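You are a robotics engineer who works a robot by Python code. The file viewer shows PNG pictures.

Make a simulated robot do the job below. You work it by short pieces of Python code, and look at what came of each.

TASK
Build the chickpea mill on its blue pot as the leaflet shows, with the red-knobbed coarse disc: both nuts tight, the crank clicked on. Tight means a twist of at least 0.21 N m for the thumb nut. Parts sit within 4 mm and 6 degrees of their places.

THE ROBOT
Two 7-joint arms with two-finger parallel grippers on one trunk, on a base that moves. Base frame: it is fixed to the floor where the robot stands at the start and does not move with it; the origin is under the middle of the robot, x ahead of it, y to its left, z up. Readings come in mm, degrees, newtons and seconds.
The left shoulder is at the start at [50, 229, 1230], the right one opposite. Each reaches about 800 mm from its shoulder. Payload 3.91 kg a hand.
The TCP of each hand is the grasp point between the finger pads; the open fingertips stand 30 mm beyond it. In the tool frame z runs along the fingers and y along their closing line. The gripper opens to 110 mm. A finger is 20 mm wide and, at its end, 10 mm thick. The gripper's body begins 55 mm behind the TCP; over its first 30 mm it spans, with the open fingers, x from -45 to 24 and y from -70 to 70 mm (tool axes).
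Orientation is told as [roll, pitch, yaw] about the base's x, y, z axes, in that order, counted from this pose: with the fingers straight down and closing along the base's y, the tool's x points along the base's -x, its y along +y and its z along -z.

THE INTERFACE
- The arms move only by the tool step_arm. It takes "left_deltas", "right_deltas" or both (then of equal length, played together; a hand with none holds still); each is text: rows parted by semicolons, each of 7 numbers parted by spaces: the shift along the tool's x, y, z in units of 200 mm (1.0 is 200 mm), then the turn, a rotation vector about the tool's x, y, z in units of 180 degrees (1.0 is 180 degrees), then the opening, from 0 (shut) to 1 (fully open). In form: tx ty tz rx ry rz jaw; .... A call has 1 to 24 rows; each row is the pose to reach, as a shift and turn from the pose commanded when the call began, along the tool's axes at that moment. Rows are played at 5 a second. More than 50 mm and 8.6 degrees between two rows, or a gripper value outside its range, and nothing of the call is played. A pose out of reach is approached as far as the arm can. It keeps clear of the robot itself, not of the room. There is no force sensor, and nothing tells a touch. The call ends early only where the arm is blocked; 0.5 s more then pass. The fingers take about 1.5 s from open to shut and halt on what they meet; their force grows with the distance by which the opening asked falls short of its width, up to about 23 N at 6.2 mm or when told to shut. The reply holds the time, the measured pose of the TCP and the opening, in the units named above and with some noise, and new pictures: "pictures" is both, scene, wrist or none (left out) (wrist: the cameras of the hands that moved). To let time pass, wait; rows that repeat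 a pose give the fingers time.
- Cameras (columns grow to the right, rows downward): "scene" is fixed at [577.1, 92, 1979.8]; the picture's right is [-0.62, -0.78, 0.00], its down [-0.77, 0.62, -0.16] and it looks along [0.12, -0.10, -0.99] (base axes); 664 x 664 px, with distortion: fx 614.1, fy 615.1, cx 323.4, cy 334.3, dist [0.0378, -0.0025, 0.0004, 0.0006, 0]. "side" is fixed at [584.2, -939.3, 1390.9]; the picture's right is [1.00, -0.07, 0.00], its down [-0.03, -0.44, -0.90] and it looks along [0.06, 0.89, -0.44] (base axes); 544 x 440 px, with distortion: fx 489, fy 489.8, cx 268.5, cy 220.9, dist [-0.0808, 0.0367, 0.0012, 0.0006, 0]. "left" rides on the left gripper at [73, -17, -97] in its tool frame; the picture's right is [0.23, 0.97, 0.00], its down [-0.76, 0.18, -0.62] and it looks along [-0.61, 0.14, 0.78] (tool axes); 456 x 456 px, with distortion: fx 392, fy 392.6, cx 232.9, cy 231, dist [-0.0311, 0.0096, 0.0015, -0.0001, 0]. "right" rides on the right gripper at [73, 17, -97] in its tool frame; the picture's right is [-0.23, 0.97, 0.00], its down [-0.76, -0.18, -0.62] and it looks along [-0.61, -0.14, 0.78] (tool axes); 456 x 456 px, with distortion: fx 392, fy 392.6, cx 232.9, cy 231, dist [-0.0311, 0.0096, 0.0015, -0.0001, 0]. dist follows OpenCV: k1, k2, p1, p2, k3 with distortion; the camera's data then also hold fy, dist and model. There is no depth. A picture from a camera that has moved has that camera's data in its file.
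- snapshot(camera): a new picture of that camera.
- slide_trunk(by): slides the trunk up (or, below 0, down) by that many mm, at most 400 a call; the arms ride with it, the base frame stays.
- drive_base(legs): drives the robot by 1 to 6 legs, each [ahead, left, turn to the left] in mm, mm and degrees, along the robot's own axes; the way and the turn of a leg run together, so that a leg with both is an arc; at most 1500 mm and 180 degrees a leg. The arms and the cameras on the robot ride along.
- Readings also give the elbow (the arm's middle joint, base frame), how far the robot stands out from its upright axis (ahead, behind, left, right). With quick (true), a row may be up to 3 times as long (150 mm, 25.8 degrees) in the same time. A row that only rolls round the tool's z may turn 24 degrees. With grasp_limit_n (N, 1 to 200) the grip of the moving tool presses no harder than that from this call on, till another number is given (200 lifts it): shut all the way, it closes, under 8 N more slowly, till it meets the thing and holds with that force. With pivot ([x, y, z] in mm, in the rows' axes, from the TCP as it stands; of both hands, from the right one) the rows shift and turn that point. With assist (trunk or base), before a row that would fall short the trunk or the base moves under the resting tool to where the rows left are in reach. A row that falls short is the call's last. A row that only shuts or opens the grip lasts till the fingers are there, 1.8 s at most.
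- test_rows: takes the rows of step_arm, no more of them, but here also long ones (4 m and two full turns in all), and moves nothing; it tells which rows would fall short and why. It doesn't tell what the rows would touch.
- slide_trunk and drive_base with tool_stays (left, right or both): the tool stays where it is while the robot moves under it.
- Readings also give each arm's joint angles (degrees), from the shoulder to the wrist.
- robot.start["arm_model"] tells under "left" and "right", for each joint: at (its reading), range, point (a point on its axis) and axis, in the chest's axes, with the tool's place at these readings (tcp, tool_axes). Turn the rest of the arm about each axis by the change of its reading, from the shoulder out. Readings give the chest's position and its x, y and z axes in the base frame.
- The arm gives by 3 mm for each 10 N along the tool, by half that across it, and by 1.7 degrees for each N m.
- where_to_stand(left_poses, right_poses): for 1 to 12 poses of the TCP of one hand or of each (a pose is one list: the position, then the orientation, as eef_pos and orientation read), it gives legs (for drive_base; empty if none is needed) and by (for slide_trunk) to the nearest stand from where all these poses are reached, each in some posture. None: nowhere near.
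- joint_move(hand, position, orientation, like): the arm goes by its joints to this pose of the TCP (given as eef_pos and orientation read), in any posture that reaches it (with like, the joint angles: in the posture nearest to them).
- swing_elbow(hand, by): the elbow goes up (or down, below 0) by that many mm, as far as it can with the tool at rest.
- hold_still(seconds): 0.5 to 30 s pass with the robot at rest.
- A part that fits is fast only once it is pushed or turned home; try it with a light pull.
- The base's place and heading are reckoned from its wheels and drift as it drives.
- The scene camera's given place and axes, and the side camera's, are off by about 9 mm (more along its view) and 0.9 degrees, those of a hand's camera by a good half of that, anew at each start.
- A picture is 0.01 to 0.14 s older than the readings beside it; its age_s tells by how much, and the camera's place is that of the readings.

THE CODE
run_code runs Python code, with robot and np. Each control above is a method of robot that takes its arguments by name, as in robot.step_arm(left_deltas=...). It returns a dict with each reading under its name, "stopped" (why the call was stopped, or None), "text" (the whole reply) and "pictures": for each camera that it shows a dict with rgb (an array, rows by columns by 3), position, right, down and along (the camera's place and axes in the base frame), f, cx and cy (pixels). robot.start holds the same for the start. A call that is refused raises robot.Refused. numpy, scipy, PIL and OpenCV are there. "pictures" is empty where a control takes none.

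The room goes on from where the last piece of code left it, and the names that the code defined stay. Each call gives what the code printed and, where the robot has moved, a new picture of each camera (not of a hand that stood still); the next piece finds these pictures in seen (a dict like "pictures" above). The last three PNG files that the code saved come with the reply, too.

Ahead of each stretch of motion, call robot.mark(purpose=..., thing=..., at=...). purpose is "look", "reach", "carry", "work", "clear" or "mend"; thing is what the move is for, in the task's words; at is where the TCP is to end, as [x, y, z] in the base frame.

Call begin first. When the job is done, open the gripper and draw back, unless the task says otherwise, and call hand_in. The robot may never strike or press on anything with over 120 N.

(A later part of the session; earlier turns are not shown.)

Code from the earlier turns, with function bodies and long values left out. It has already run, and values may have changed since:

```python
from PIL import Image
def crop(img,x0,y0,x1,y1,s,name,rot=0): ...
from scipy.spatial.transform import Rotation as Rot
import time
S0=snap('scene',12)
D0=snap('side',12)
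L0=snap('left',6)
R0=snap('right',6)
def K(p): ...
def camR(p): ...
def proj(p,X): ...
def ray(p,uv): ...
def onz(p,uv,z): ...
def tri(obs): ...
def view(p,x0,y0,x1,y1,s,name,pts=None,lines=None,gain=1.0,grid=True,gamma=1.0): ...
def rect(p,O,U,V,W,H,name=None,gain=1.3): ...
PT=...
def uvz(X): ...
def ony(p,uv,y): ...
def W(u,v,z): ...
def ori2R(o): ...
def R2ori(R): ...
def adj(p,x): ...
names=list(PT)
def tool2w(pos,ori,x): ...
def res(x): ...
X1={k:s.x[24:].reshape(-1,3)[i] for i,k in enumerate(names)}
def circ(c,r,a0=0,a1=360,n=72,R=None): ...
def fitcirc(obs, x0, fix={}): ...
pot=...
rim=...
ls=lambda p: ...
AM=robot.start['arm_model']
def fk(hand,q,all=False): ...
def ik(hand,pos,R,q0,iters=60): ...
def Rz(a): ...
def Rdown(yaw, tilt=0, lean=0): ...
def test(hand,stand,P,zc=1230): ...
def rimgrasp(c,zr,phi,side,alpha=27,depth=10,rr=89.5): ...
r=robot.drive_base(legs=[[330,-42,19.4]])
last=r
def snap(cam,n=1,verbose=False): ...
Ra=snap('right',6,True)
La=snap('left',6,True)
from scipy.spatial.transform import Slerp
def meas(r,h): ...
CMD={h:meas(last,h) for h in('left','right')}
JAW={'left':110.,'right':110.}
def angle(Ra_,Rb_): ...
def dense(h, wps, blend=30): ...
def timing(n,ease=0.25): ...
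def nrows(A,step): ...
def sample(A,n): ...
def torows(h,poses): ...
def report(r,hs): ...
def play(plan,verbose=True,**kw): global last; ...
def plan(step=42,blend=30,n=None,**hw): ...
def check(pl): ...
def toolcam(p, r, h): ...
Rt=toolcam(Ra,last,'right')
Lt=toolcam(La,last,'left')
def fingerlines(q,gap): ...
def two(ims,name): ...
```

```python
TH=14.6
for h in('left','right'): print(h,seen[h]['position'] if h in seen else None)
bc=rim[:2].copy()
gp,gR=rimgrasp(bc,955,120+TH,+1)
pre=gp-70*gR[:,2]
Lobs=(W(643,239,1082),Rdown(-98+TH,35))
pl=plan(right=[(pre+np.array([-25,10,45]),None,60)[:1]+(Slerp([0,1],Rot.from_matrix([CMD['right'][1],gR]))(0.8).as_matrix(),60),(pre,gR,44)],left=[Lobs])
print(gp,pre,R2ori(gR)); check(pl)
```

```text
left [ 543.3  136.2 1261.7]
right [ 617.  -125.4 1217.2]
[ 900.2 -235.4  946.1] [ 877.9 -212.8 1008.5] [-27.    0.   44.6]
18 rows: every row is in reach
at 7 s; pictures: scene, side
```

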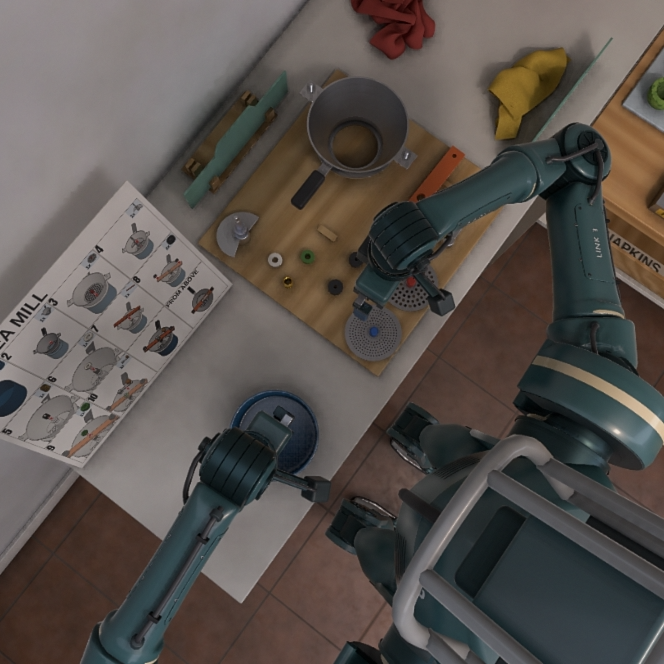

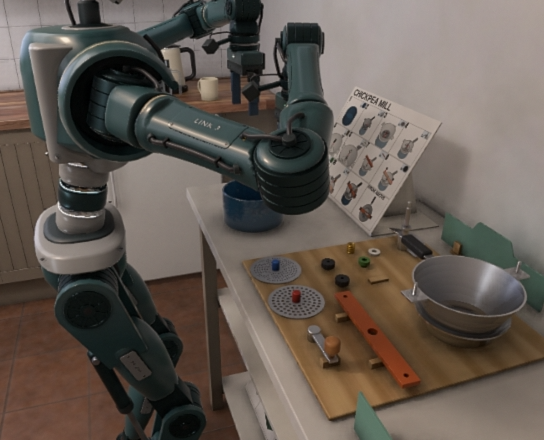

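```python
pc=pot[:2].copy()
pp,pR=rimgrasp(pc,1000,30+TH,+1)
up=np.array([0,0,1.])
seq=[(pre,gR,44),(gp,gR,44),(gp+110*up,gR,0),(pp+65*up,pR,0),(pp,pR,0),(pp-70*pR[:,2],pR,30)]
t=robot.test_rows(right_deltas=torows('right',seq),left_deltas=torows('left',[(*Lobs,110)]*len(seq)))['text']; print(t)
if 'every row' in t:
    robot.mark(purpose="reach",thing="mill bowl",at=[float(round(v)) for v in pre])
    r=play(pl)
    Rb=snap('right',4); Lb=snap('left',4); rb=r
    print(toolcam(Rb,r,'right')['position'],toolcam(Lb,r,'left')['position'])
```

```text
right hand would fall short: row 6 (row 6: joint 2, 6 at its end (1 is at the shoulder); short by 17.0 mm and 0.0 degrees; no clear posture reaches the last pose from here; it does with the base 71.0 mm ahead and 71.0 to the left; it does with the tool turned by [11.0, -11.0, 0.0] degrees about the base axes; with assist the robot looks for a place from which the rows are in reach)
at 7 s; pictures: scene, side
```

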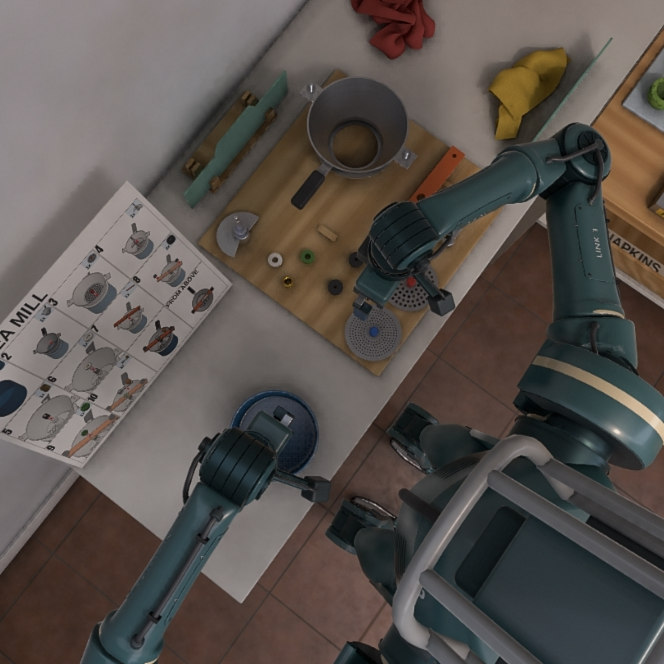

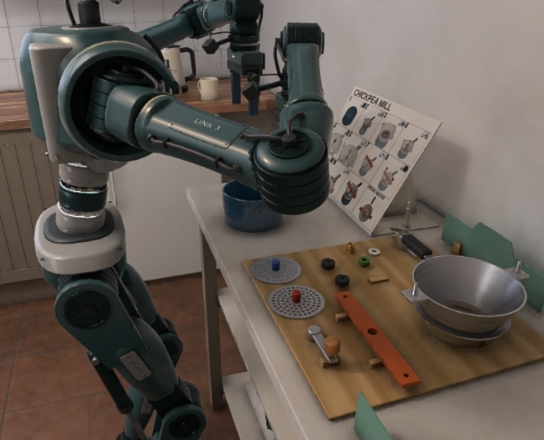

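```python
chest=np.array([295.5,6.3,1230.5]); Rch=Rz(17.15)
def ikw(h,p,R,q0=None):
    q,e,er,el=ik(h,Rch.T@(np.array(p)-chest),Rch.T@R,q0 if q0 is not None else last[h+'_joint angles'])
    return q.round(0),round(e,1),round(er,1),(Rch@el+chest).round(0)
for phi in (115,120,135,150):
    a,b=rimgrasp(bc,955,phi+TH,+1); c_,d=rimgrasp(pc,1000,phi-90+TH,+1)
    print(phi,ikw('right',a,b),ikw('right',c_,d),ikw('right',c_+65*up,d))
Rv=Rdown(-50+TH)
for off in (0,8,16):
    o=off*np.array([.5,.866,0])
    seq=[(pre,gR,44),(gp,gR,44),(gp+110*up,gR,0),(pp+65*up+o,pR,0),(pp+o,pR,0),(pp+o-20*pR[:,2],pR,30),(pp+o+70*up,Rv,30)]
    print(off,robot.test_rows(right_deltas=torows('right',seq),left_deltas=torows('left',[(*Lobs,110)]*len(seq)))['text'])
```

```text
115 (array([  79.,   57.,  -96.,   91., -123.,   83., -162.]), np.float64(0.0), np.float64(0.0), array([ 658., -382., 1193.])) (array([  87.,  -15., -102.,   43.,  -68.,  102.,  -54.]), np.float64(0.0), np.float64(0.0), array([ 662.,  -15., 1211.])) (array([  96.,  -15., -104.,   46.,  -59.,  105.,  -53.]), np.float64(0.0), np.float64(0.0), array([ 663.,  -19., 1256.]))
120 (array([  77.,   60.,  -93.,   94., -125.,   81., -166.]), np.float64(0.0), np.float64(0.0), array([ 649., -394., 1190.])) (array([  87.,  -18., -103.,   41.,  -69.,  103.,  -59.]), np.float64(0.0), np.float64(0.0), array([ 654.,   -5., 1210.])) (array([  96.,  -17., -104.,   44.,  -60.,  106.,  -57.]), np.float64(0.0), np.float64(0.0), array([ 656.,   -9., 1256.]))
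135 (array([  88.,   67., -108.,  101., -124.,   69., -172.]), np.float64(0.0), np.float64(4.6), array([ 626., -421., 1219.])) (array([  87.,  -23., -103.,   39.,  -74.,  106.,  -70.]), np.float64(2.0), np.float64(0.2), array([ 634.,   17., 1210.])) (array([  96.,  -22., -105.,   41.,  -64.,  108.,  -69.]), np.float64(0.0), np.float64(0.0), array([ 636.,   14., 1256.]))
150 (array([ 108.,   71., -134.,  105., -121.,   54., -172.]), np.float64(0.1), np.float64(17.3), array([ 605., -439., 1253.])) (array([  87.,  -23., -103.,   42.,  -78.,  107.,  -79.]), np.float64(25.7), np.float64(2.9), array([ 634.,   17., 1210.])) (array([  97.,  -23., -104.,   44.,  -68.,  109.,  -79.]), np.float64(19.6), np.float64(2.4), array([ 634.,   17., 1259.]))
0 every row is in reach
8 every row is in reach
16 right hand would fall short: row 6 (row 6: joint 2 at its end (1 is at the shoulder); short by 9.0 mm and 0.0 degrees; another posture of the arm reaches the last pose; with assist the robot looks for a place from which the rows are in reach)
at 7 s; pictures: scene, side
```

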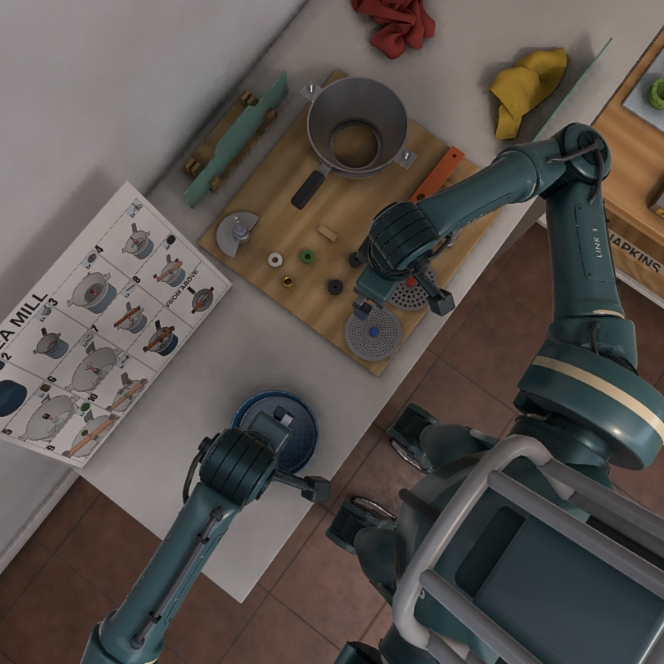

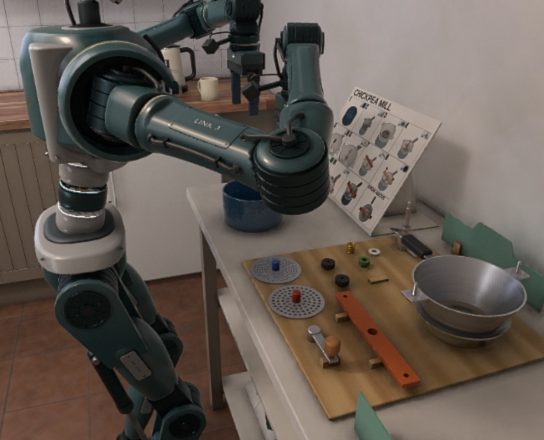

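```python
PHI=115
gp,gR=rimgrasp(bc,955,PHI+TH,+1); pre=gp-70*gR[:,2]
mid=Slerp([0,1],Rot.from_matrix([CMD['right'][1],gR]))(0.8).as_matrix()
pl=plan(right=[(pre+np.array([-30,12,40]),mid,60),(pre,gR,44)],left=[Lobs])
robot.mark(purpose="reach",thing="mill bowl",at=[float(round(v)) for v in pre])
r=play(pl)
Rb=snap('right',4); Lb=snap('left',4); rb=r
print(toolcam(Rb,r,'right')['position'],toolcam(Lb,r,'left')['position'])
```

```text
right pos [ 886.2 -207.2 1008.8] ori [-26.7, -0.1, 39.5] gap 44.4 meas-cmd [ 0.7 -1.2  0.3] [0.29, 0.11, -0.1] q [78, 58, -83, 99, -123, 96, -162]
left pos [ 562.1  393.9 1080.7] ori [0.0, -35.1, -83.3] gap 110.0 meas-cmd [ 0.1  0.5 -1.3] [-0.1, -0.01, 0.1] q [74, 81, -72, 111, 122, -82, -72]
 t 11.2 chest [295.5, 6.9, 1232.4] stopped None
[ 73.4  19.4 -96.7] [ 72.  -18.3 -96. ]
at 11 s; pictures: scene, right, left, side
```

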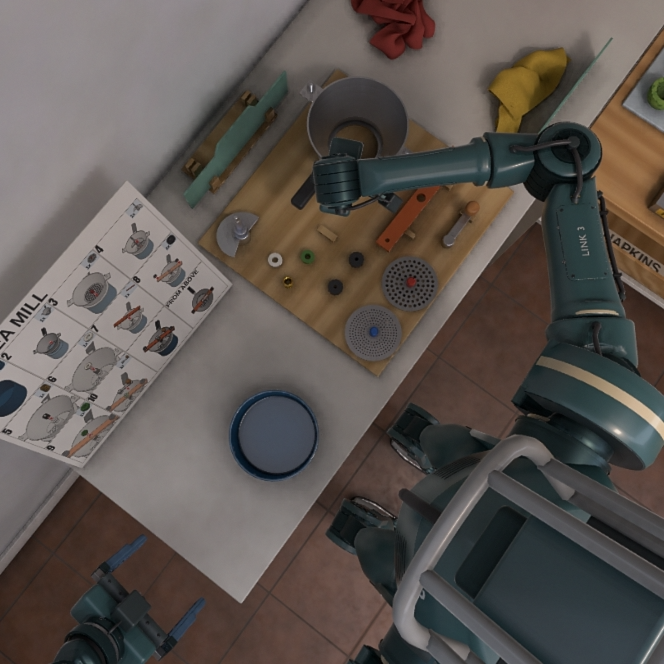

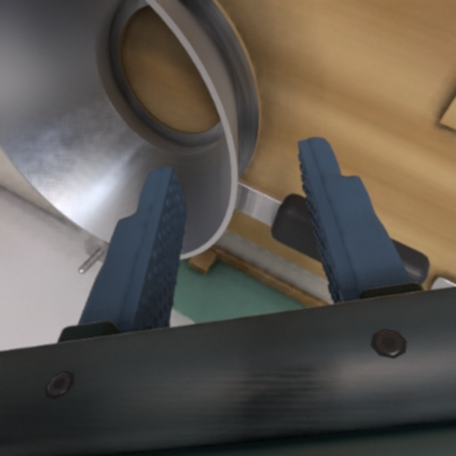

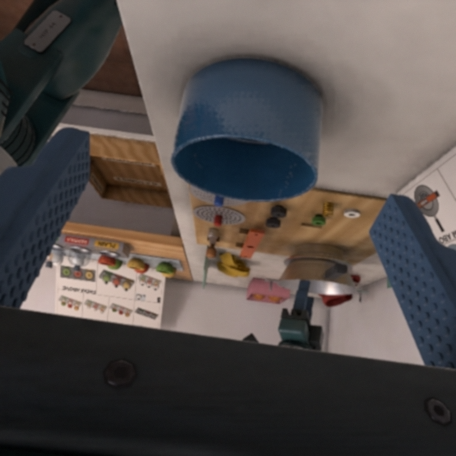

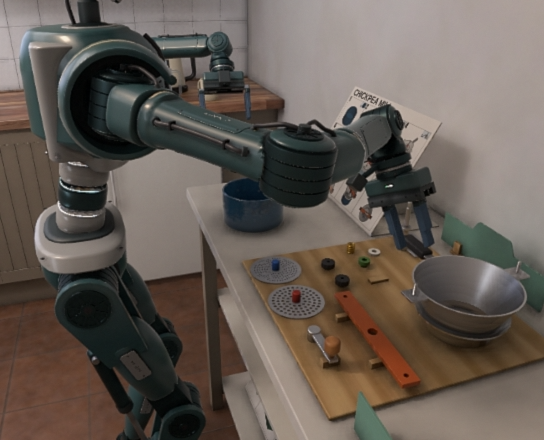

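```python
c=rim[:2]
ls=lambda p:[proj(p,circ([*c,z],r,n=200)) for z,r in((955,91.2),(900,79),(885,52.3),(869.7,43))]
view(Rb,0,0,340,300,4,'a.png',gain=1.3,lines=ls(Rb),pts=proj(Rb,[X1['studF_top']]))
view(Lb,160,40,400,300,5.5,'b.png',gain=1.5,pts=proj(Lb,[X1[k] for k in names if k!='table_NL']),lines=[proj(Lb,circ(pot[:3],pot[3]))])
two([view(Rb,135,155,205,235,9,None,gain=1.8),view(Rb,285,125,365,205,9,None,gain=1.5)],'c.png')
```

```text
at 11 s; pictures: a.png, b.png, c.png
```

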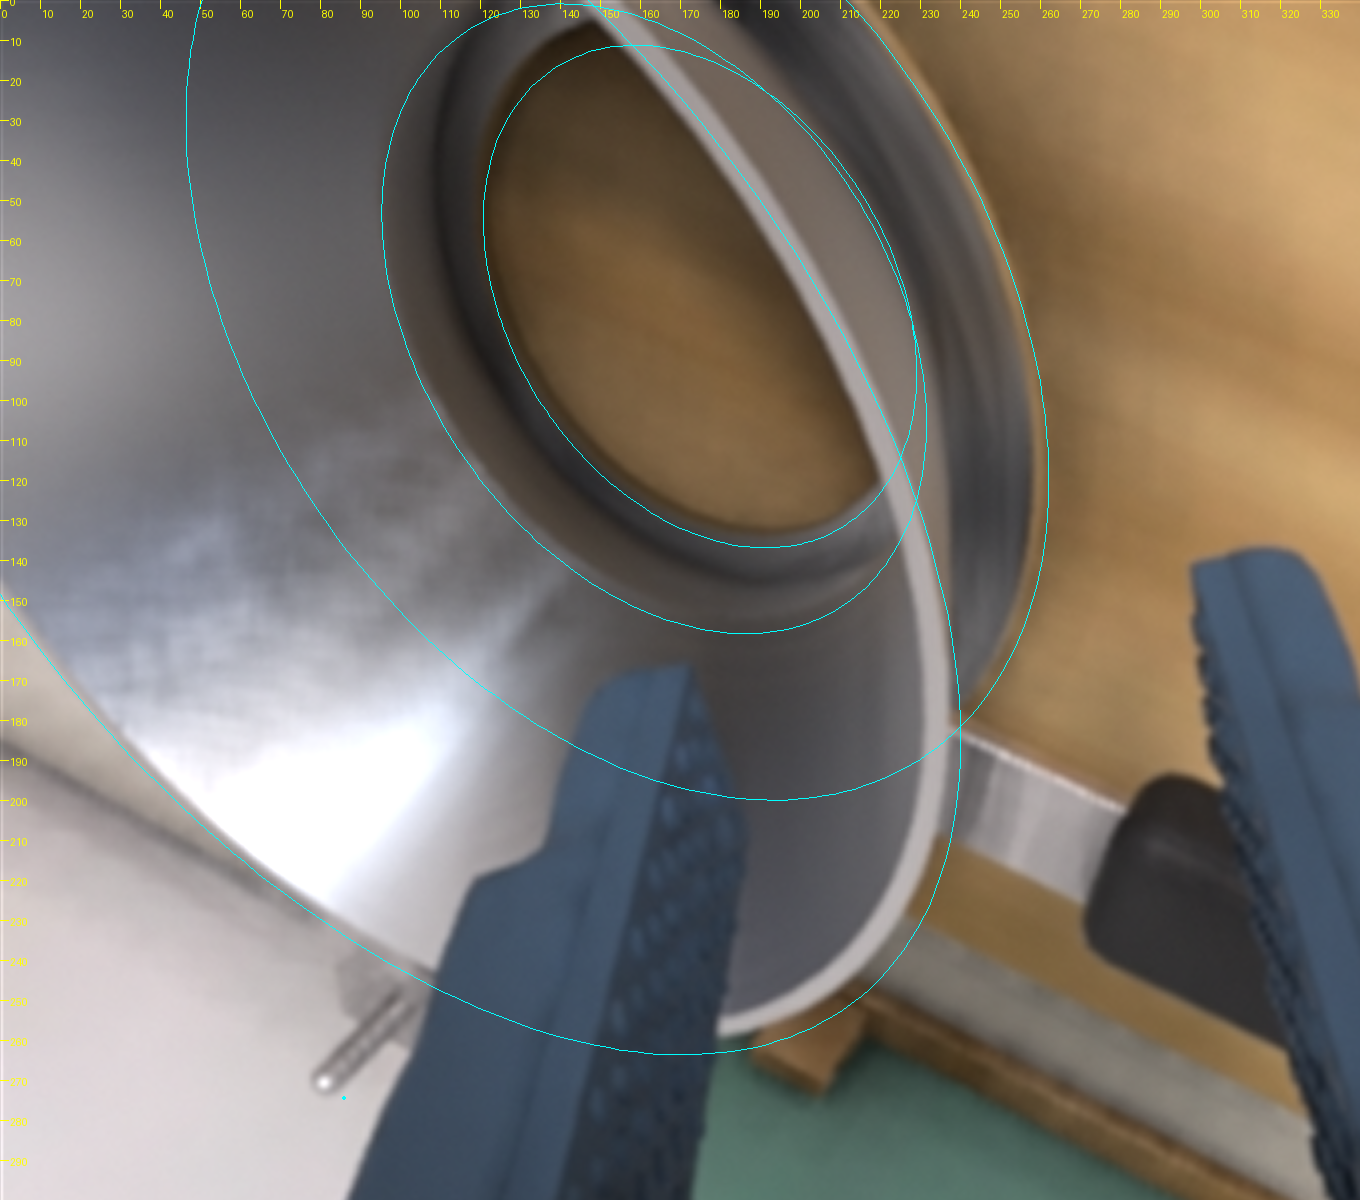

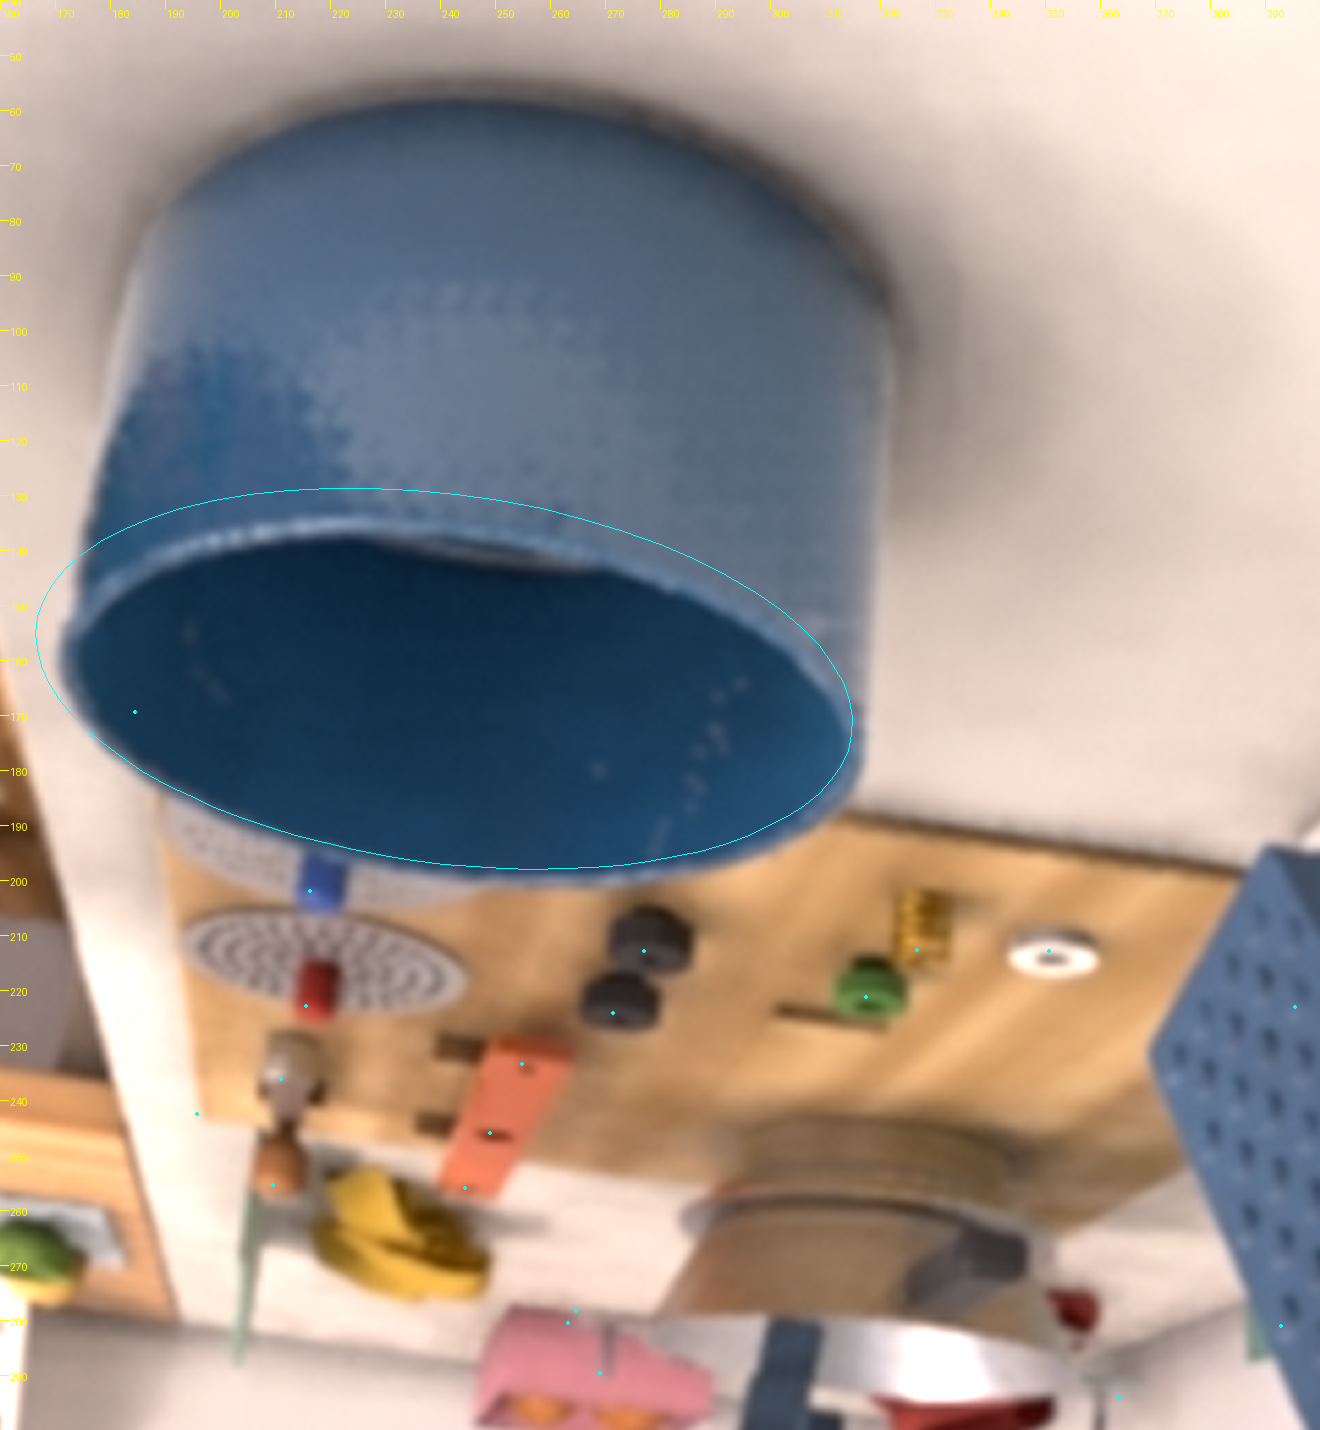

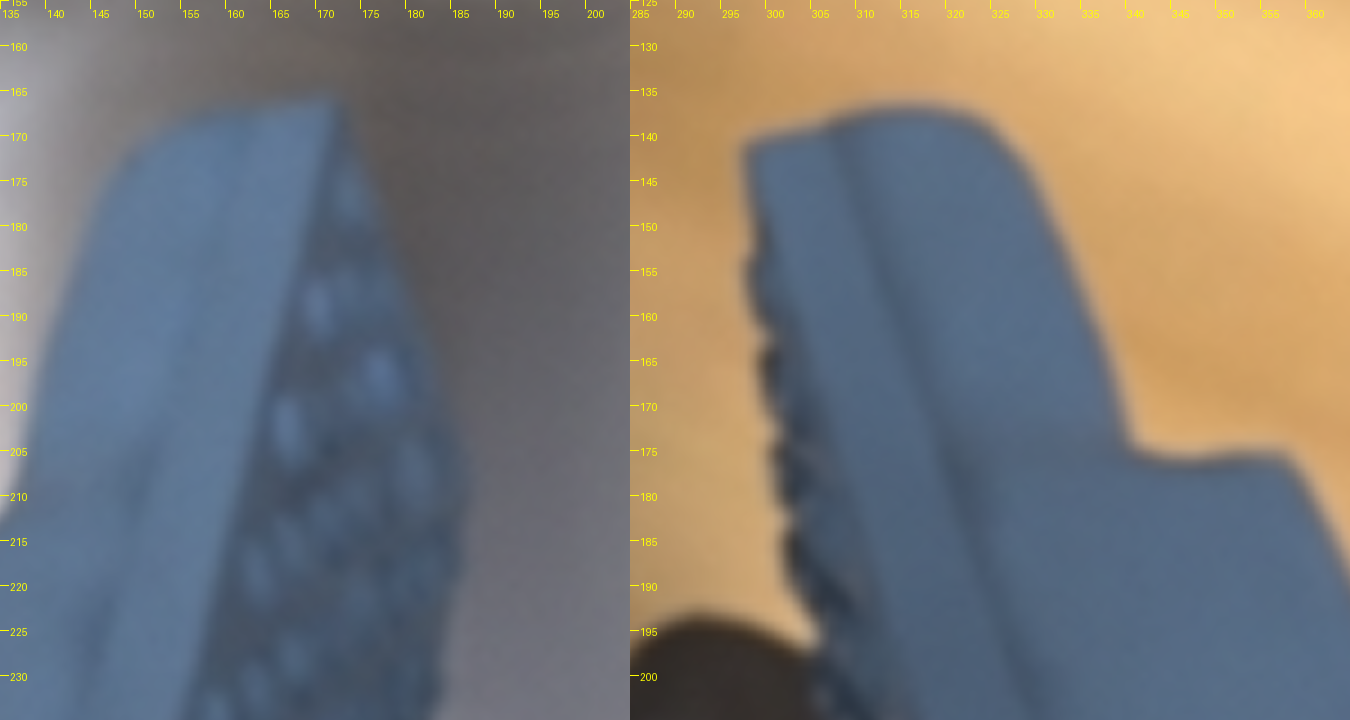

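```python
def orth(M): u,_,vt=np.linalg.svd(M); return u@vt
MOUNT={'right':(np.array([73.,17,-97]),orth(np.array([[-0.2265,0.974,0],[-0.7615,-0.177,-0.6234],[-0.6073,-0.1412,0.782]]))),
       'left':(np.array([73.,-17,-97]),orth(np.array([[0.2265,0.974,0],[-0.7615,0.177,-0.6234],[-0.6073,0.1412,0.782]])))}
def cam2tool(p,h):
    R=orth(camR(p)).T@MOUNT[h][1]; return p['position']-R@MOUNT[h][0],R
def dpose(a,b): return (a[0]-b[0]).round(2).tolist(),np.degrees(Rot.from_matrix(a[1]@b[1].T).as_rotvec()).round(2).tolist()
for h in('left','right'):
    print('start',h,dpose(cam2tool(robot.start['pictures'][h],h),meas(robot.start,h)),dpose(cam2tool({'left':L0,'right':R0}[h],h),meas(robot.start,h)))
    print('now',h,dpose(cam2tool({'left':Lb,'right':Rb}[h],h),CMD[h]),dpose(cam2tool(seen[h],h),CMD[h]),dpose(meas(rb,h),CMD[h]))
    m=AM[h]; q=np.array(robot.start['pictures'][h]['position'])-np.array([0,0,1230]); print(q-m['tcp'])
print(np.array(proj(La,circ(pot[:3],pot[3],n=9))))
view(La,90,0,320,160,6,'a.png',gain=1.4)
view(Lb,185,190,385,305,7,'b.png',gain=1.5)
```

```text
start left ([-1.49, -0.5, 0.17], [0.1, 0.2, 0.08]) ([-1.49, -0.5, 0.17], [0.1, 0.2, 0.08])
now left ([-0.97, -1.03, -1.42], [-0.13, -0.21, 0.06]) ([-0.97, -1.03, -1.42], [-0.13, -0.21, 0.06]) ([0.11, 0.54, -1.3], [-0.1, -0.01, 0.1])
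[-73.8 -17.4  96.6]
start right ([0.44, -0.09, 0.05], [0.0, -0.04, -0.07]) ([0.44, -0.09, 0.05], [0.0, -0.04, -0.07])
now right ([-0.83, -0.26, -1.02], [0.17, 0.09, -0.18]) ([-0.83, -0.26, -1.02], [0.17, 0.09, -0.18]) ([0.73, -1.22, 0.34], [0.29, 0.11, -0.1])
[-72.5  17.3  97. ]
[[162.9 132.1]
 [228.1 140.4]
 [282.8 102.1]
 [299.2  27.4]
 [254.8 -46.7]
 [169.5 -60.9]
 [110.4  -1.4]
 [113.9  79. ]
 [162.9 132.1]]
at 11 s; pictures: a.png, b.png
```

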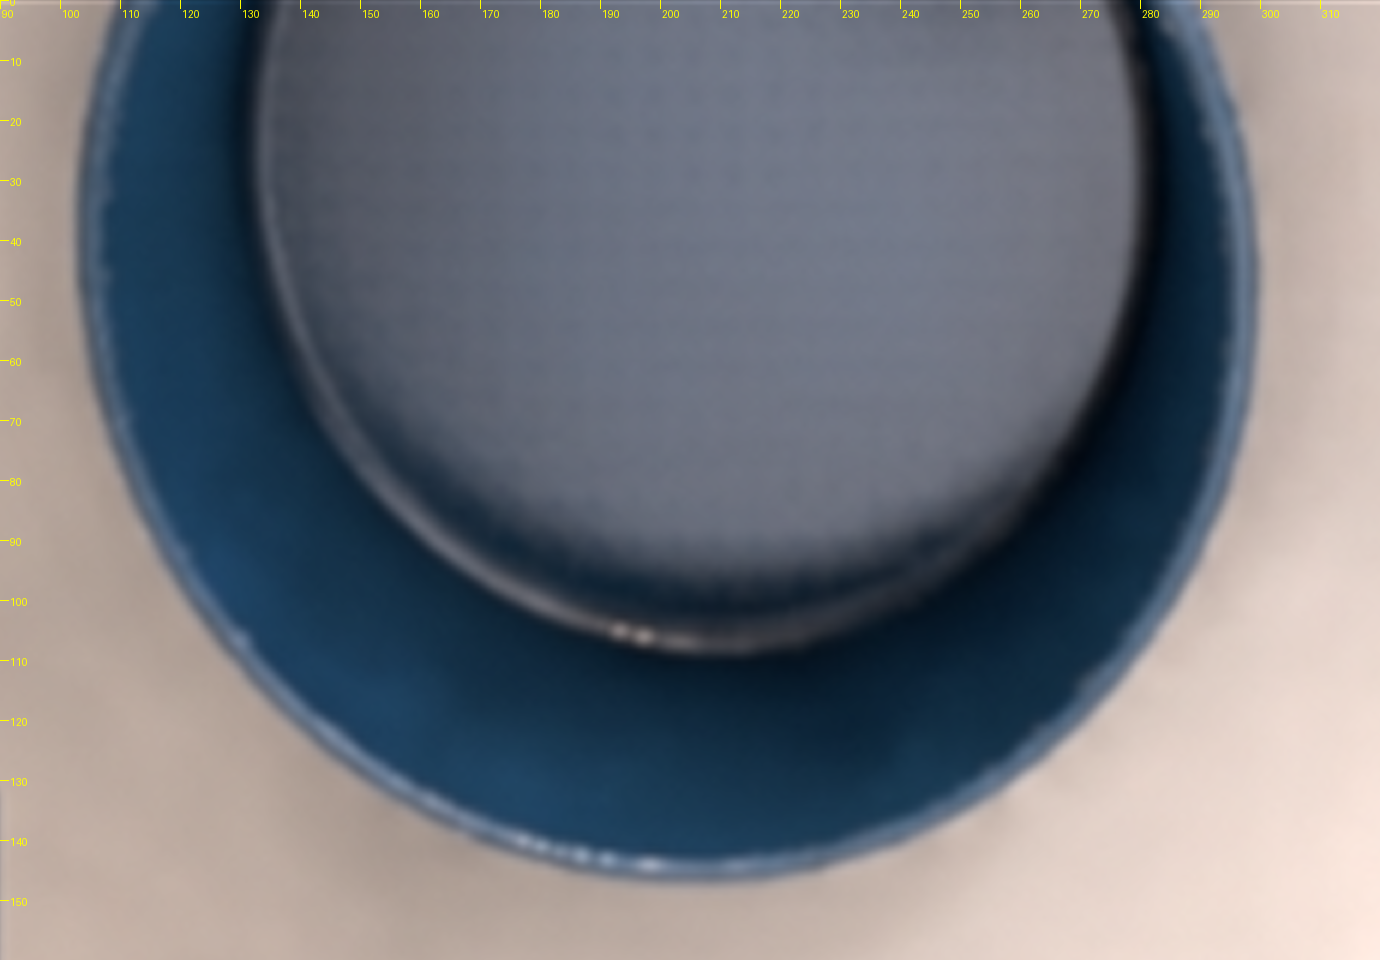

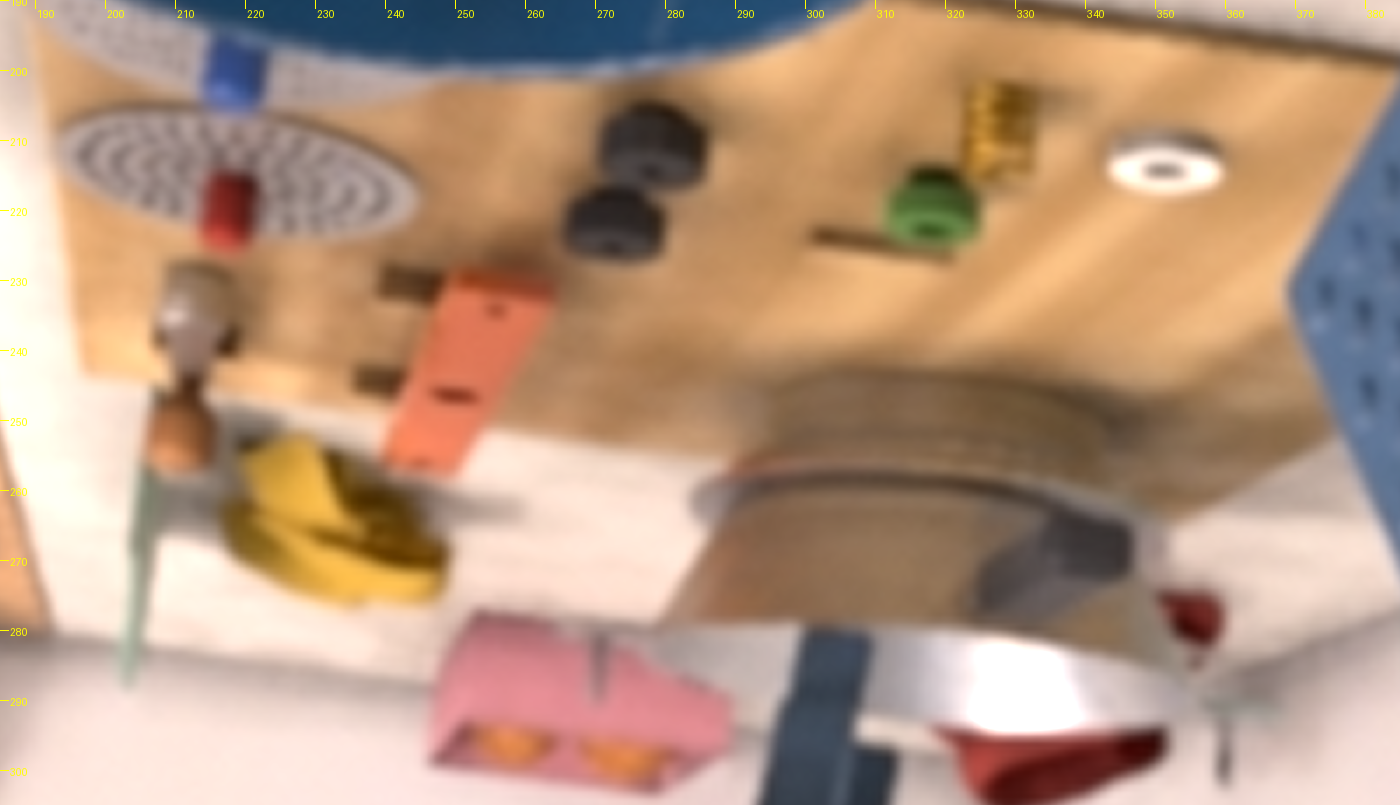

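```python
from scipy.sparse import lil_matrix
PAR={}; PRI={}   # parameters and their priors
def par(k,v,sig=None):
    if k not in PAR:
        PAR[k]=np.array(v,float)
        if sig is not None: PRI[k]=(np.array(v,float),np.array(sig,float)*np.ones(len(v)))
VIEWS={}; OBS=[]
par('S',np.zeros(6),[8]*3+[.6]*3); par('D',np.zeros(6),[8]*3+[.6]*3)
for h in('left','right'):
    par('he'+h,np.zeros(6),[3]*3+[.35]*3); par('G'+h,np.zeros(6),[.8]*3+[.12]*3)
par('fing',[0,30,10],[.6,.4,.4])
GC={'right':np.array([693.,-120,1120]),'left':np.array([606.,174,1164])}
def rv(d): return Rot.from_rotvec(np.radians(d)).as_matrix()
def Gcmd(h,c,P=None):
    g=(P or PAR)['G'+h]; R=rv(g[3:]); return GC[h]+R@(c[0]-GC[h])+g[:3],R@c[1]
def mkcam(p,h,tool,P=None):
    he=(P or PAR)['he'+h]; q=dict(p); t,R=tool
    q['position']=t+R@(MOUNT[h][0]+he[:3]); q['right'],q['down'],q['along']=MOUNT[h][1]@rv(he[3:]).T@R.T
    return q
def avgpose(L,w=None):
    return np.average([a[0] for a in L],0,weights=w),orth(np.average([a[1] for a in L],0,weights=w))
def addview(name,p,h,r,cmd=None,free=True):
    m=avgpose([cam2tool(p,h),meas(r,h)]); cmd=cmd or (CMD[h][0].copy(),CMD[h][1].copy())
    VIEWS[name]=dict(p=p,h=h,m=m,cmd=cmd,free=free,q=np.array(r[h+'_joint angles']),gap=r[h+'_finger_gap']); par('v'+name,np.zeros(6),[.55]*3+[.09]*3)
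    if free:
        def f(P,name=name,h=h):
            a=vtool(name,P); b=Gcmd(h,VIEWS[name]['cmd'],P)
            return np.r_[(a[0]-b[0])/.5,np.degrees(Rot.from_matrix(a[1]@b[1].T).as_rotvec())/.1]
        OBS.append(('cmd'+name,['v'+name,'G'+h],f))
def vtool(name,P=None):
    V=VIEWS[name]; d=(P or PAR)['v'+name]; return V['m'][0]+d[:3],rv(d[3:])@V['m'][1]
def cam(name,P=None,pic=None):
    P=P or PAR
    if name=='S': return adj(pic or S0,P['S'])
    if name=='D': return adj(pic or D0,P['D'])
    V=VIEWS[name]; return mkcam(pic or V['p'],V['h'],vtool(name,P),P)
def deps(v): return [v] if v in 'SD' else ['v'+v,'he'+VIEWS[v]['h']]
def tcam(h,p=None,P=None): return mkcam(p or {'right':Ra,'left':La}[h],h,(np.zeros(3),np.eye(3)),P)
def obspt(v,k,uv,sig=.4):
    OBS.append((v+':'+k,deps(v)+[k],lambda P:(proj(cam(v,P),P[k][:3])[0]-uv)/sig))
def curvedist(c,uv):
    d=np.linalg.norm(uv[:,None]-c[None,:-1],axis=2); j=d.argmin(1)
    t=c[j+1]-c[j]; t/=np.linalg.norm(t,axis=1,keepdims=True)+1e-9; e=uv-(c[j]+c[j+1])/2
    return e[:,0]*t[:,1]-e[:,1]*t[:,0]
def obscirc(v,ks,fn,uv,sig=.5,tag=''):
    uv=np.array(uv,float); sig=sig*max(1,np.sqrt(len(uv)/8))
    OBS.append((v+':c:'+ks[0]+tag,deps(v)+ks,lambda P:curvedist(proj(cam(v,P),circ(*fn(P),n=361)),uv)/sig))
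def obsfing(h,gap,sy,sx,uv,sig=.5):
    OBS.append(('fing'+h,['he'+h,'fing'],lambda P:(proj(tcam(h,None,P),[sx*P['fing'][2],sy*(gap/2+P['fing'][0]),P['fing'][1]])[0]-uv)/sig))
def solve(keys=None,show=2.5,iters=8):
    used={k for o in OBS for k in o[1]}
    keys=[k for k in (keys or PAR) if k in used]; off={}; n=0
    for k in keys: off[k]=n; n+=len(PAR[k])
    ob=[o for o in OBS if any(k in off for k in o[1])]
    for it in range(iters):
        A=np.eye(n)*1e-6;b=np.zeros(n);cost=0
        for nm,ks,f in ob:
            r0=np.atleast_1d(f(PAR)); idx=[];J=[]
            for k in dict.fromkeys(ks):
                if k not in off: continue
                for i in range(len(PAR[k])):
                    P=dict(PAR); P[k]=PAR[k].copy(); P[k][i]+=1e-3; J.append((np.atleast_1d(f(P))-r0)/1e-3); idx.append(off[k]+i)
            J=np.array(J).T; w=1/np.sqrt(1+(r0/1.5)**2)
            A[np.ix_(idx,idx)]+=J.T@(J*w[:,None]); b[idx]-=J.T@(w*r0); cost+=np.sum(w*r0**2)
        for k in keys:
            if k in PRI:
                m,s=PRI[k]; i=np.arange(len(m))+off[k]; A[i,i]+=1/s**2; b[i]-=(PAR[k]-m)/s**2
        dx=np.linalg.solve(A,b)
        for k in keys: PAR[k]=PAR[k]+dx[off[k]:off[k]+len(PAR[k])]
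        if np.abs(dx).max()<.02: break
    sd=np.sqrt(np.diag(np.linalg.inv(A))); SD.update({k:sd[off[k]:off[k]+len(PAR[k])] for k in keys})
    print('cost',round(cost,1),'its',it+1)
    for nm,ks,f in ob:
        r0=np.atleast_1d(f(PAR))
        if np.abs(r0).max()>show: print('  big',nm,r0.round(1) if len(r0)<10 else np.abs(r0).max().round(1))
SD={}
def pr(*ks):
    for k in ks: print(k,PAR[k].round(2).tolist(),'+-',SD[k].round(2).tolist())
ra={'left_eef_pos':[606.5,174.1,1163.9],'left_orientation':[0,0,17.3],'right_eef_pos':[693.0,-119.7,1120.4],'right_orientation':[0,0,17.1],'left_joint angles':[106.1,29.4,-83.0,115.6,109.2,-97.0,88.3],'right_joint angles':[73.5,59.1,-53.3,128.2,-82.6,112.7,-112.1],'left_finger_gap':110,'right_finger_gap':110}
addview('Ra',Ra,'right',ra,meas(ra,'right')); addview('La',La,'left',ra,meas(ra,'left')); addview('Rb',Rb,'right',rb); addview('Lb',Lb,'left',rb)
good=('nutA','nutB','green','washer','barL','barC','barR','red','blue','crankhub')
for k in names:
    par(k,X1[k]); sg=.3 if k in good else .8
    obspt('S',k,np.array(PT[k][0]),sg); obspt('D',k,np.array(PT[k][1]),sg)
for k,uv in {'nutA':(255.8,133.2),'nutB':(186.4,144.2),'green':(251.0,202.7),'washer':(291.5,227.3),'barL':(113.0,132.0),'barC':(6.5,147.8),'red':(122.0,28.5),'spring':(310,197.3)}.items(): obspt('Ra',k,np.array(uv),.35 if k not in('spring','barC','red') else .8)
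for k,uv in {'nutA':(278.3,214.2),'nutB':(272.4,225.2),'green':(317.7,222.8),'washer':(351.3,214.1),'barL':(255.8,234.2),'barC':(249.8,246.3),'barR':(245.2,255.8),'red':(217.2,224.0),'blue':(218.3,203.8),'board_NR':(197,243.3),'studN_top':(270.5,290.3),'studF_top':(359.8,301.8)}.items(): obspt('Lb',k,np.array(uv),.4 if k in good else .8)
obspt('Rb','studF_top',np.array((80.7,270.8)),1.)
for a in [('right',110,-1,1,(89.8,182.4)),('right',110,-1,-1,(110,222.3)),('right',110,1,1,(393.3,121.8)),('right',110,1,-1,(391.8,170.5)),
          ('right',44,-1,1,(172.6,165.3)),('right',44,-1,-1,(187,207)),('right',44,1,1,(297.0,140.6)),
          ('left',110,-1,1,(89.2,130.8)),('left',110,-1,-1,(89.3,179.5)),('left',110,1,1,(389.6,193.5)),('left',110,1,-1,(368.8,231.5))]: obsfing(*a[:4],np.array(a[4]),.5 if a[3]>0 else 1.)
OBS.append(('lev',['nutA','nutB','red','blue','barL','barR','barC','board_NL','board_NR','studN_top','studF_top','lugN2','lugF2'],lambda P:np.array([(P[a][2]-P[b][2])/s for a,b,s in [('nutA','nutB',.1),('red','blue',.1),('barL','barR',.1),('barL','barC',.1),('board_NL','board_NR',.3),('studN_top','studF_top',.3),('lugN2','lugF2',.3)]])))
par('pot',pot); par('rim0',rim)
fpot=lambda P:(P['pot'][:3],P['pot'][3]); frim=lambda P:(P['rim0'][:3],P['rim0'][3])
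obscirc('S',['pot'],fpot,[(273,389.2),(228.6,435),(318.4,435),(273,481.2),(305.3,402.5),(241.5,467.3)])
obscirc('D',['pot'],fpot,[(221.8,189.3),(283.5,188.5),(252,176.3),(252,201.0)])
obscirc('La',['pot'],fpot,[(102.8,35),(299.9,45),(207,147.1),(120,97),(280,108.5),(150,130.5)],.7)
obscirc('Lb',['pot'],fpot,[(170.6,159),(225,133.2),(262,201.0),(317,175),(190,183.5),(300,194.3)],.7)
obscirc('S',['rim0'],frim,[(357,75.6),(306.2,123),(408.3,125),(357,172.2),(393,89.5),(318,157)])
obscirc('D',['rim0'],frim,[(411.5,274),(526.5,295),(450,254.3),(488,316.6),(450,310.2),(490,262.5)])
obscirc('Rb',['rim0'],frim,[(237.6,180),(183,258.7),(225,231.5),(154,0),(200,63),(227.5,120),(0,145),(60,211)],.8)
t=time.time(); solve(); print(time.time()-t)
pr('S','D','heright','heleft','fing','Gright','Gleft','pot','rim0',*names)
```

```text
cost 36.8 its 8
1.0289597511291504
S [1.42, -2.62, -1.22, -0.1, 0.21, -0.35] +- [3.57, 3.23, 2.0, 0.17, 0.18, 0.1]
D [-4.04, -3.96, 8.36, -0.2, -0.38, -0.27] +- [2.45, 2.54, 2.73, 0.14, 0.18, 0.11]
heright [0.18, -2.31, -0.2, 0.25, 0.25, -0.52] +- [0.47, 0.4, 0.67, 0.13, 0.16, 0.11]
heleft [3.11, -3.87, 2.25, -0.05, -0.32, 0.06] +- [0.41, 0.32, 0.59, 0.1, 0.1, 0.1]
fing [0.81, 29.94, 9.66] +- [0.18, 0.39, 0.11]
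Gright [-0.21, -0.28, -0.15, 0.06, 0.04, -0.04] +- [0.44, 0.45, 0.45, 0.07, 0.07, 0.07]
Gleft [0.17, -0.07, -0.14, -0.09, -0.05, 0.05] +- [0.45, 0.44, 0.45, 0.07, 0.07, 0.07]
pot [625.82, 153.02, 943.06, 74.77] +- [0.52, 0.59, 0.72, 0.24]
rim0 [960.44, -300.29, 955.55, 91.22] +- [0.99, 0.72, 1.0, 0.39]
nutA [768.03, -96.09, 882.28] +- [0.66, 0.62, 0.97]
nutB [784.03, -159.28, 882.29] +- [0.71, 0.65, 0.97]
green [844.28, -92.36, 882.29] +- [0.76, 0.67, 1.01]
washer [879.79, -42.78, 872.55] +- [0.78, 0.71, 1.01]
spring [829.81, -34.13, 886.73] +- [1.27, 1.03, 1.96]
red [687.89, -208.91, 887.76] +- [0.7, 0.76, 1.02]
blue [659.57, -97.51, 887.76] +- [0.67, 0.77, 1.01]
barL [775.22, -225.26, 886.34] +- [0.75, 0.72, 1.08]
barC [798.66, -326.82, 886.34] +- [0.87, 0.94, 1.08]
barR [822.31, -428.05, 886.34] +- [1.0, 1.12, 1.08]
crankhub [704.77, -313.47, 886.07] +- [0.85, 0.99, 1.24]
crankknob [721.31, -377.48, 914.38] +- [1.27, 1.53, 1.83]
studN_top [858.25, -325.25, 977.79] +- [1.27, 1.43, 1.11]
studF_top [1060.09, -274.85, 977.8] +- [1.48, 0.96, 1.09]
lugN1 [840.88, -315.51, 956.08] +- [1.35, 1.44, 1.75]
lugN2 [848.83, -344.38, 955.55] +- [1.36, 1.45, 1.45]
lugF2 [1078.37, -287.04, 955.56] +- [1.67, 1.49, 1.46]
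shaft_top [951.34, -24.74, 979.21] +- [1.51, 1.46, 2.1]
board_NL [593.34, -54.84, 864.75] +- [1.25, 1.5, 1.59]
board_NR [701.83, -478.51, 864.76] +- [1.26, 1.6, 1.58]
table_NL [440.71, 374.15, 858.91] +- [1.56, 2.06, 3.31]
blade_tip [924.46, 14.45, 896.58] +- [1.55, 1.55, 2.35]
at 11 s; pictures: none, as the robot has not moved
```

```python
def Ginv(h,c):
    g=PAR['G'+h]; R=rv(g[3:]); return GC[h]+R.T@(np.array(c[0])-g[:3]-GC[h]),R.T@c[1]
def tgt(p,R,gap,h='right'): return (*Ginv(h,(p,R)),gap)
def mark(purpose,thing,at): robot.mark(purpose=purpose,thing=thing,at=[float(round(v,1)) for v in at])
def grip(h,gap,**kw): return play({h:[(CMD[h][0],CMD[h][1],gap)]},**kw)
gp,gR=rimgrasp(PAR['rim0'][:2],955.5,PHI+TH,+1,alpha=26.5,rr=89.6)
mark('reach','mill bowl',gp)
r=play(plan(right=[tgt(gp-45*gR[:,2],gR,36),tgt(gp,gR,24)],step=25,blend=10))
r=grip('right',0)
Rc=snap('right',3); rc=r; addview('Rc',Rc,'right',r,free=False)
```

```text
right pos [ 905.8 -235.3  945.8] ori [-26.8, 0.1, 39.5] gap 24.2 meas-cmd [-0.8 -0.8 -1.2] [-0.23, -0.07, -0.14] q [72, 58, -86, 91, -126, 86, -165]
 t 12.4 chest [295.6, 6.9, 1232.4] stopped None
right pos [ 906.2 -235.   946.2] ori [-26.5, 0.1, 39.5] gap 3.6 meas-cmd [-0.4 -0.5 -0.8] [0.0, 0.12, -0.14] q [72, 58, -86, 91, -126, 85, -165]
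 t 13.2 chest [295.6, 7.0, 1232.4] stopped None
at 13 s; pictures: scene, right, side
```

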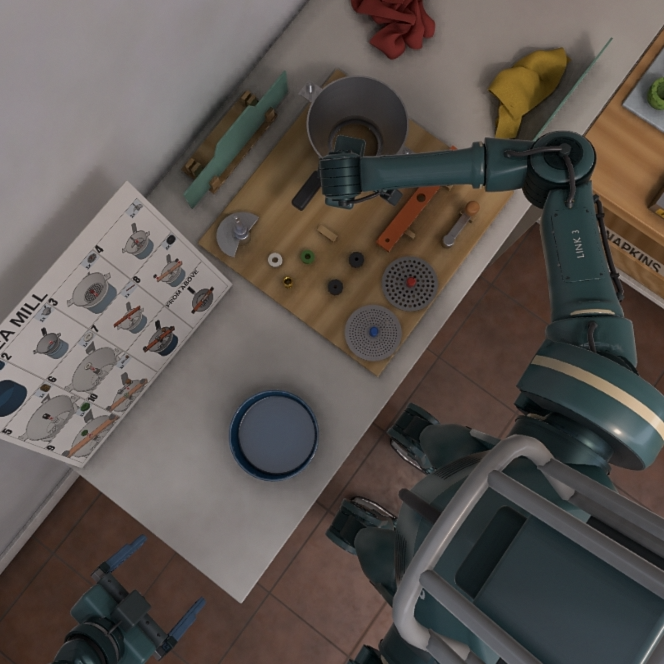

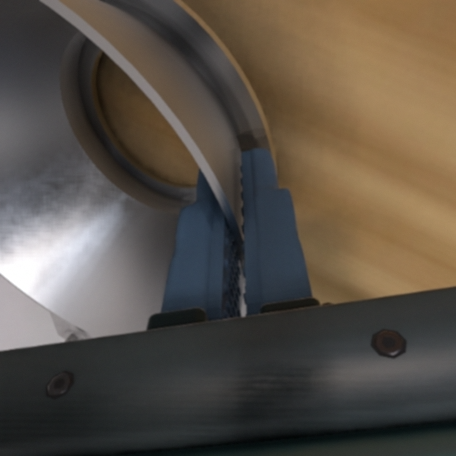

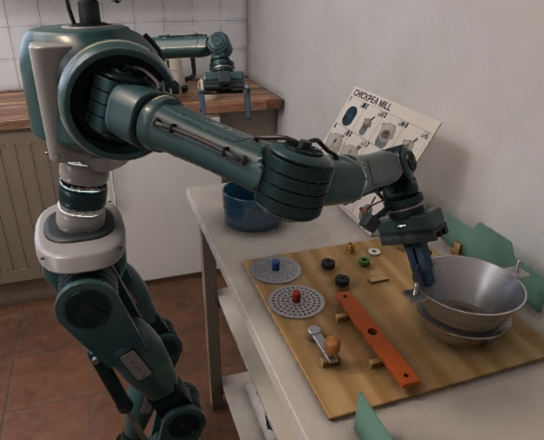

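```python
mark('carry','mill bowl',gp+60*up)
r=play(plan(right=[tgt(gp+60*up,gR,0)],step=18))
Rd=snap('right',3); rd=r; addview('Rd',Rd,'right',r,free=False); Ld=snap('left',3); Dd=snap('side',3)
c=PAR['rim0'][:2]
ls=lambda p,dz=0:[proj(p,circ([*c,z+dz],r,n=200)) for z,r in((955.5,91.2),(900.5,79),(885.5,52.3),(870,43))]
two([view(Rc,0,0,300,345,2.5,None,gain=1.3,lines=ls(cam('Rc'))),view(Rd,0,0,300,345,2.5,None,gain=1.3,lines=ls(cam('Rd'),60))],'a.png')
view(Dd,390,190,544,360,6,'b.png',gain=1.5,lines=ls(cam('D'),60))
view(Ld,250,240,380,350,8,'c.png',gain=1.5)
```

```text
right pos [ 905.8 -235.4 1008.5] ori [-26.2, 0.2, 39.5] gap 3.6 meas-cmd [-0.7 -1.   1.5] [0.17, 0.38, -0.14] q [78, 59, -83, 94, -122, 93, -168]
 t 14.7 chest [295.9, 6.8, 1232.3] stopped None
at 15 s; pictures: scene, right, side, a.png, b.png, c.png
```

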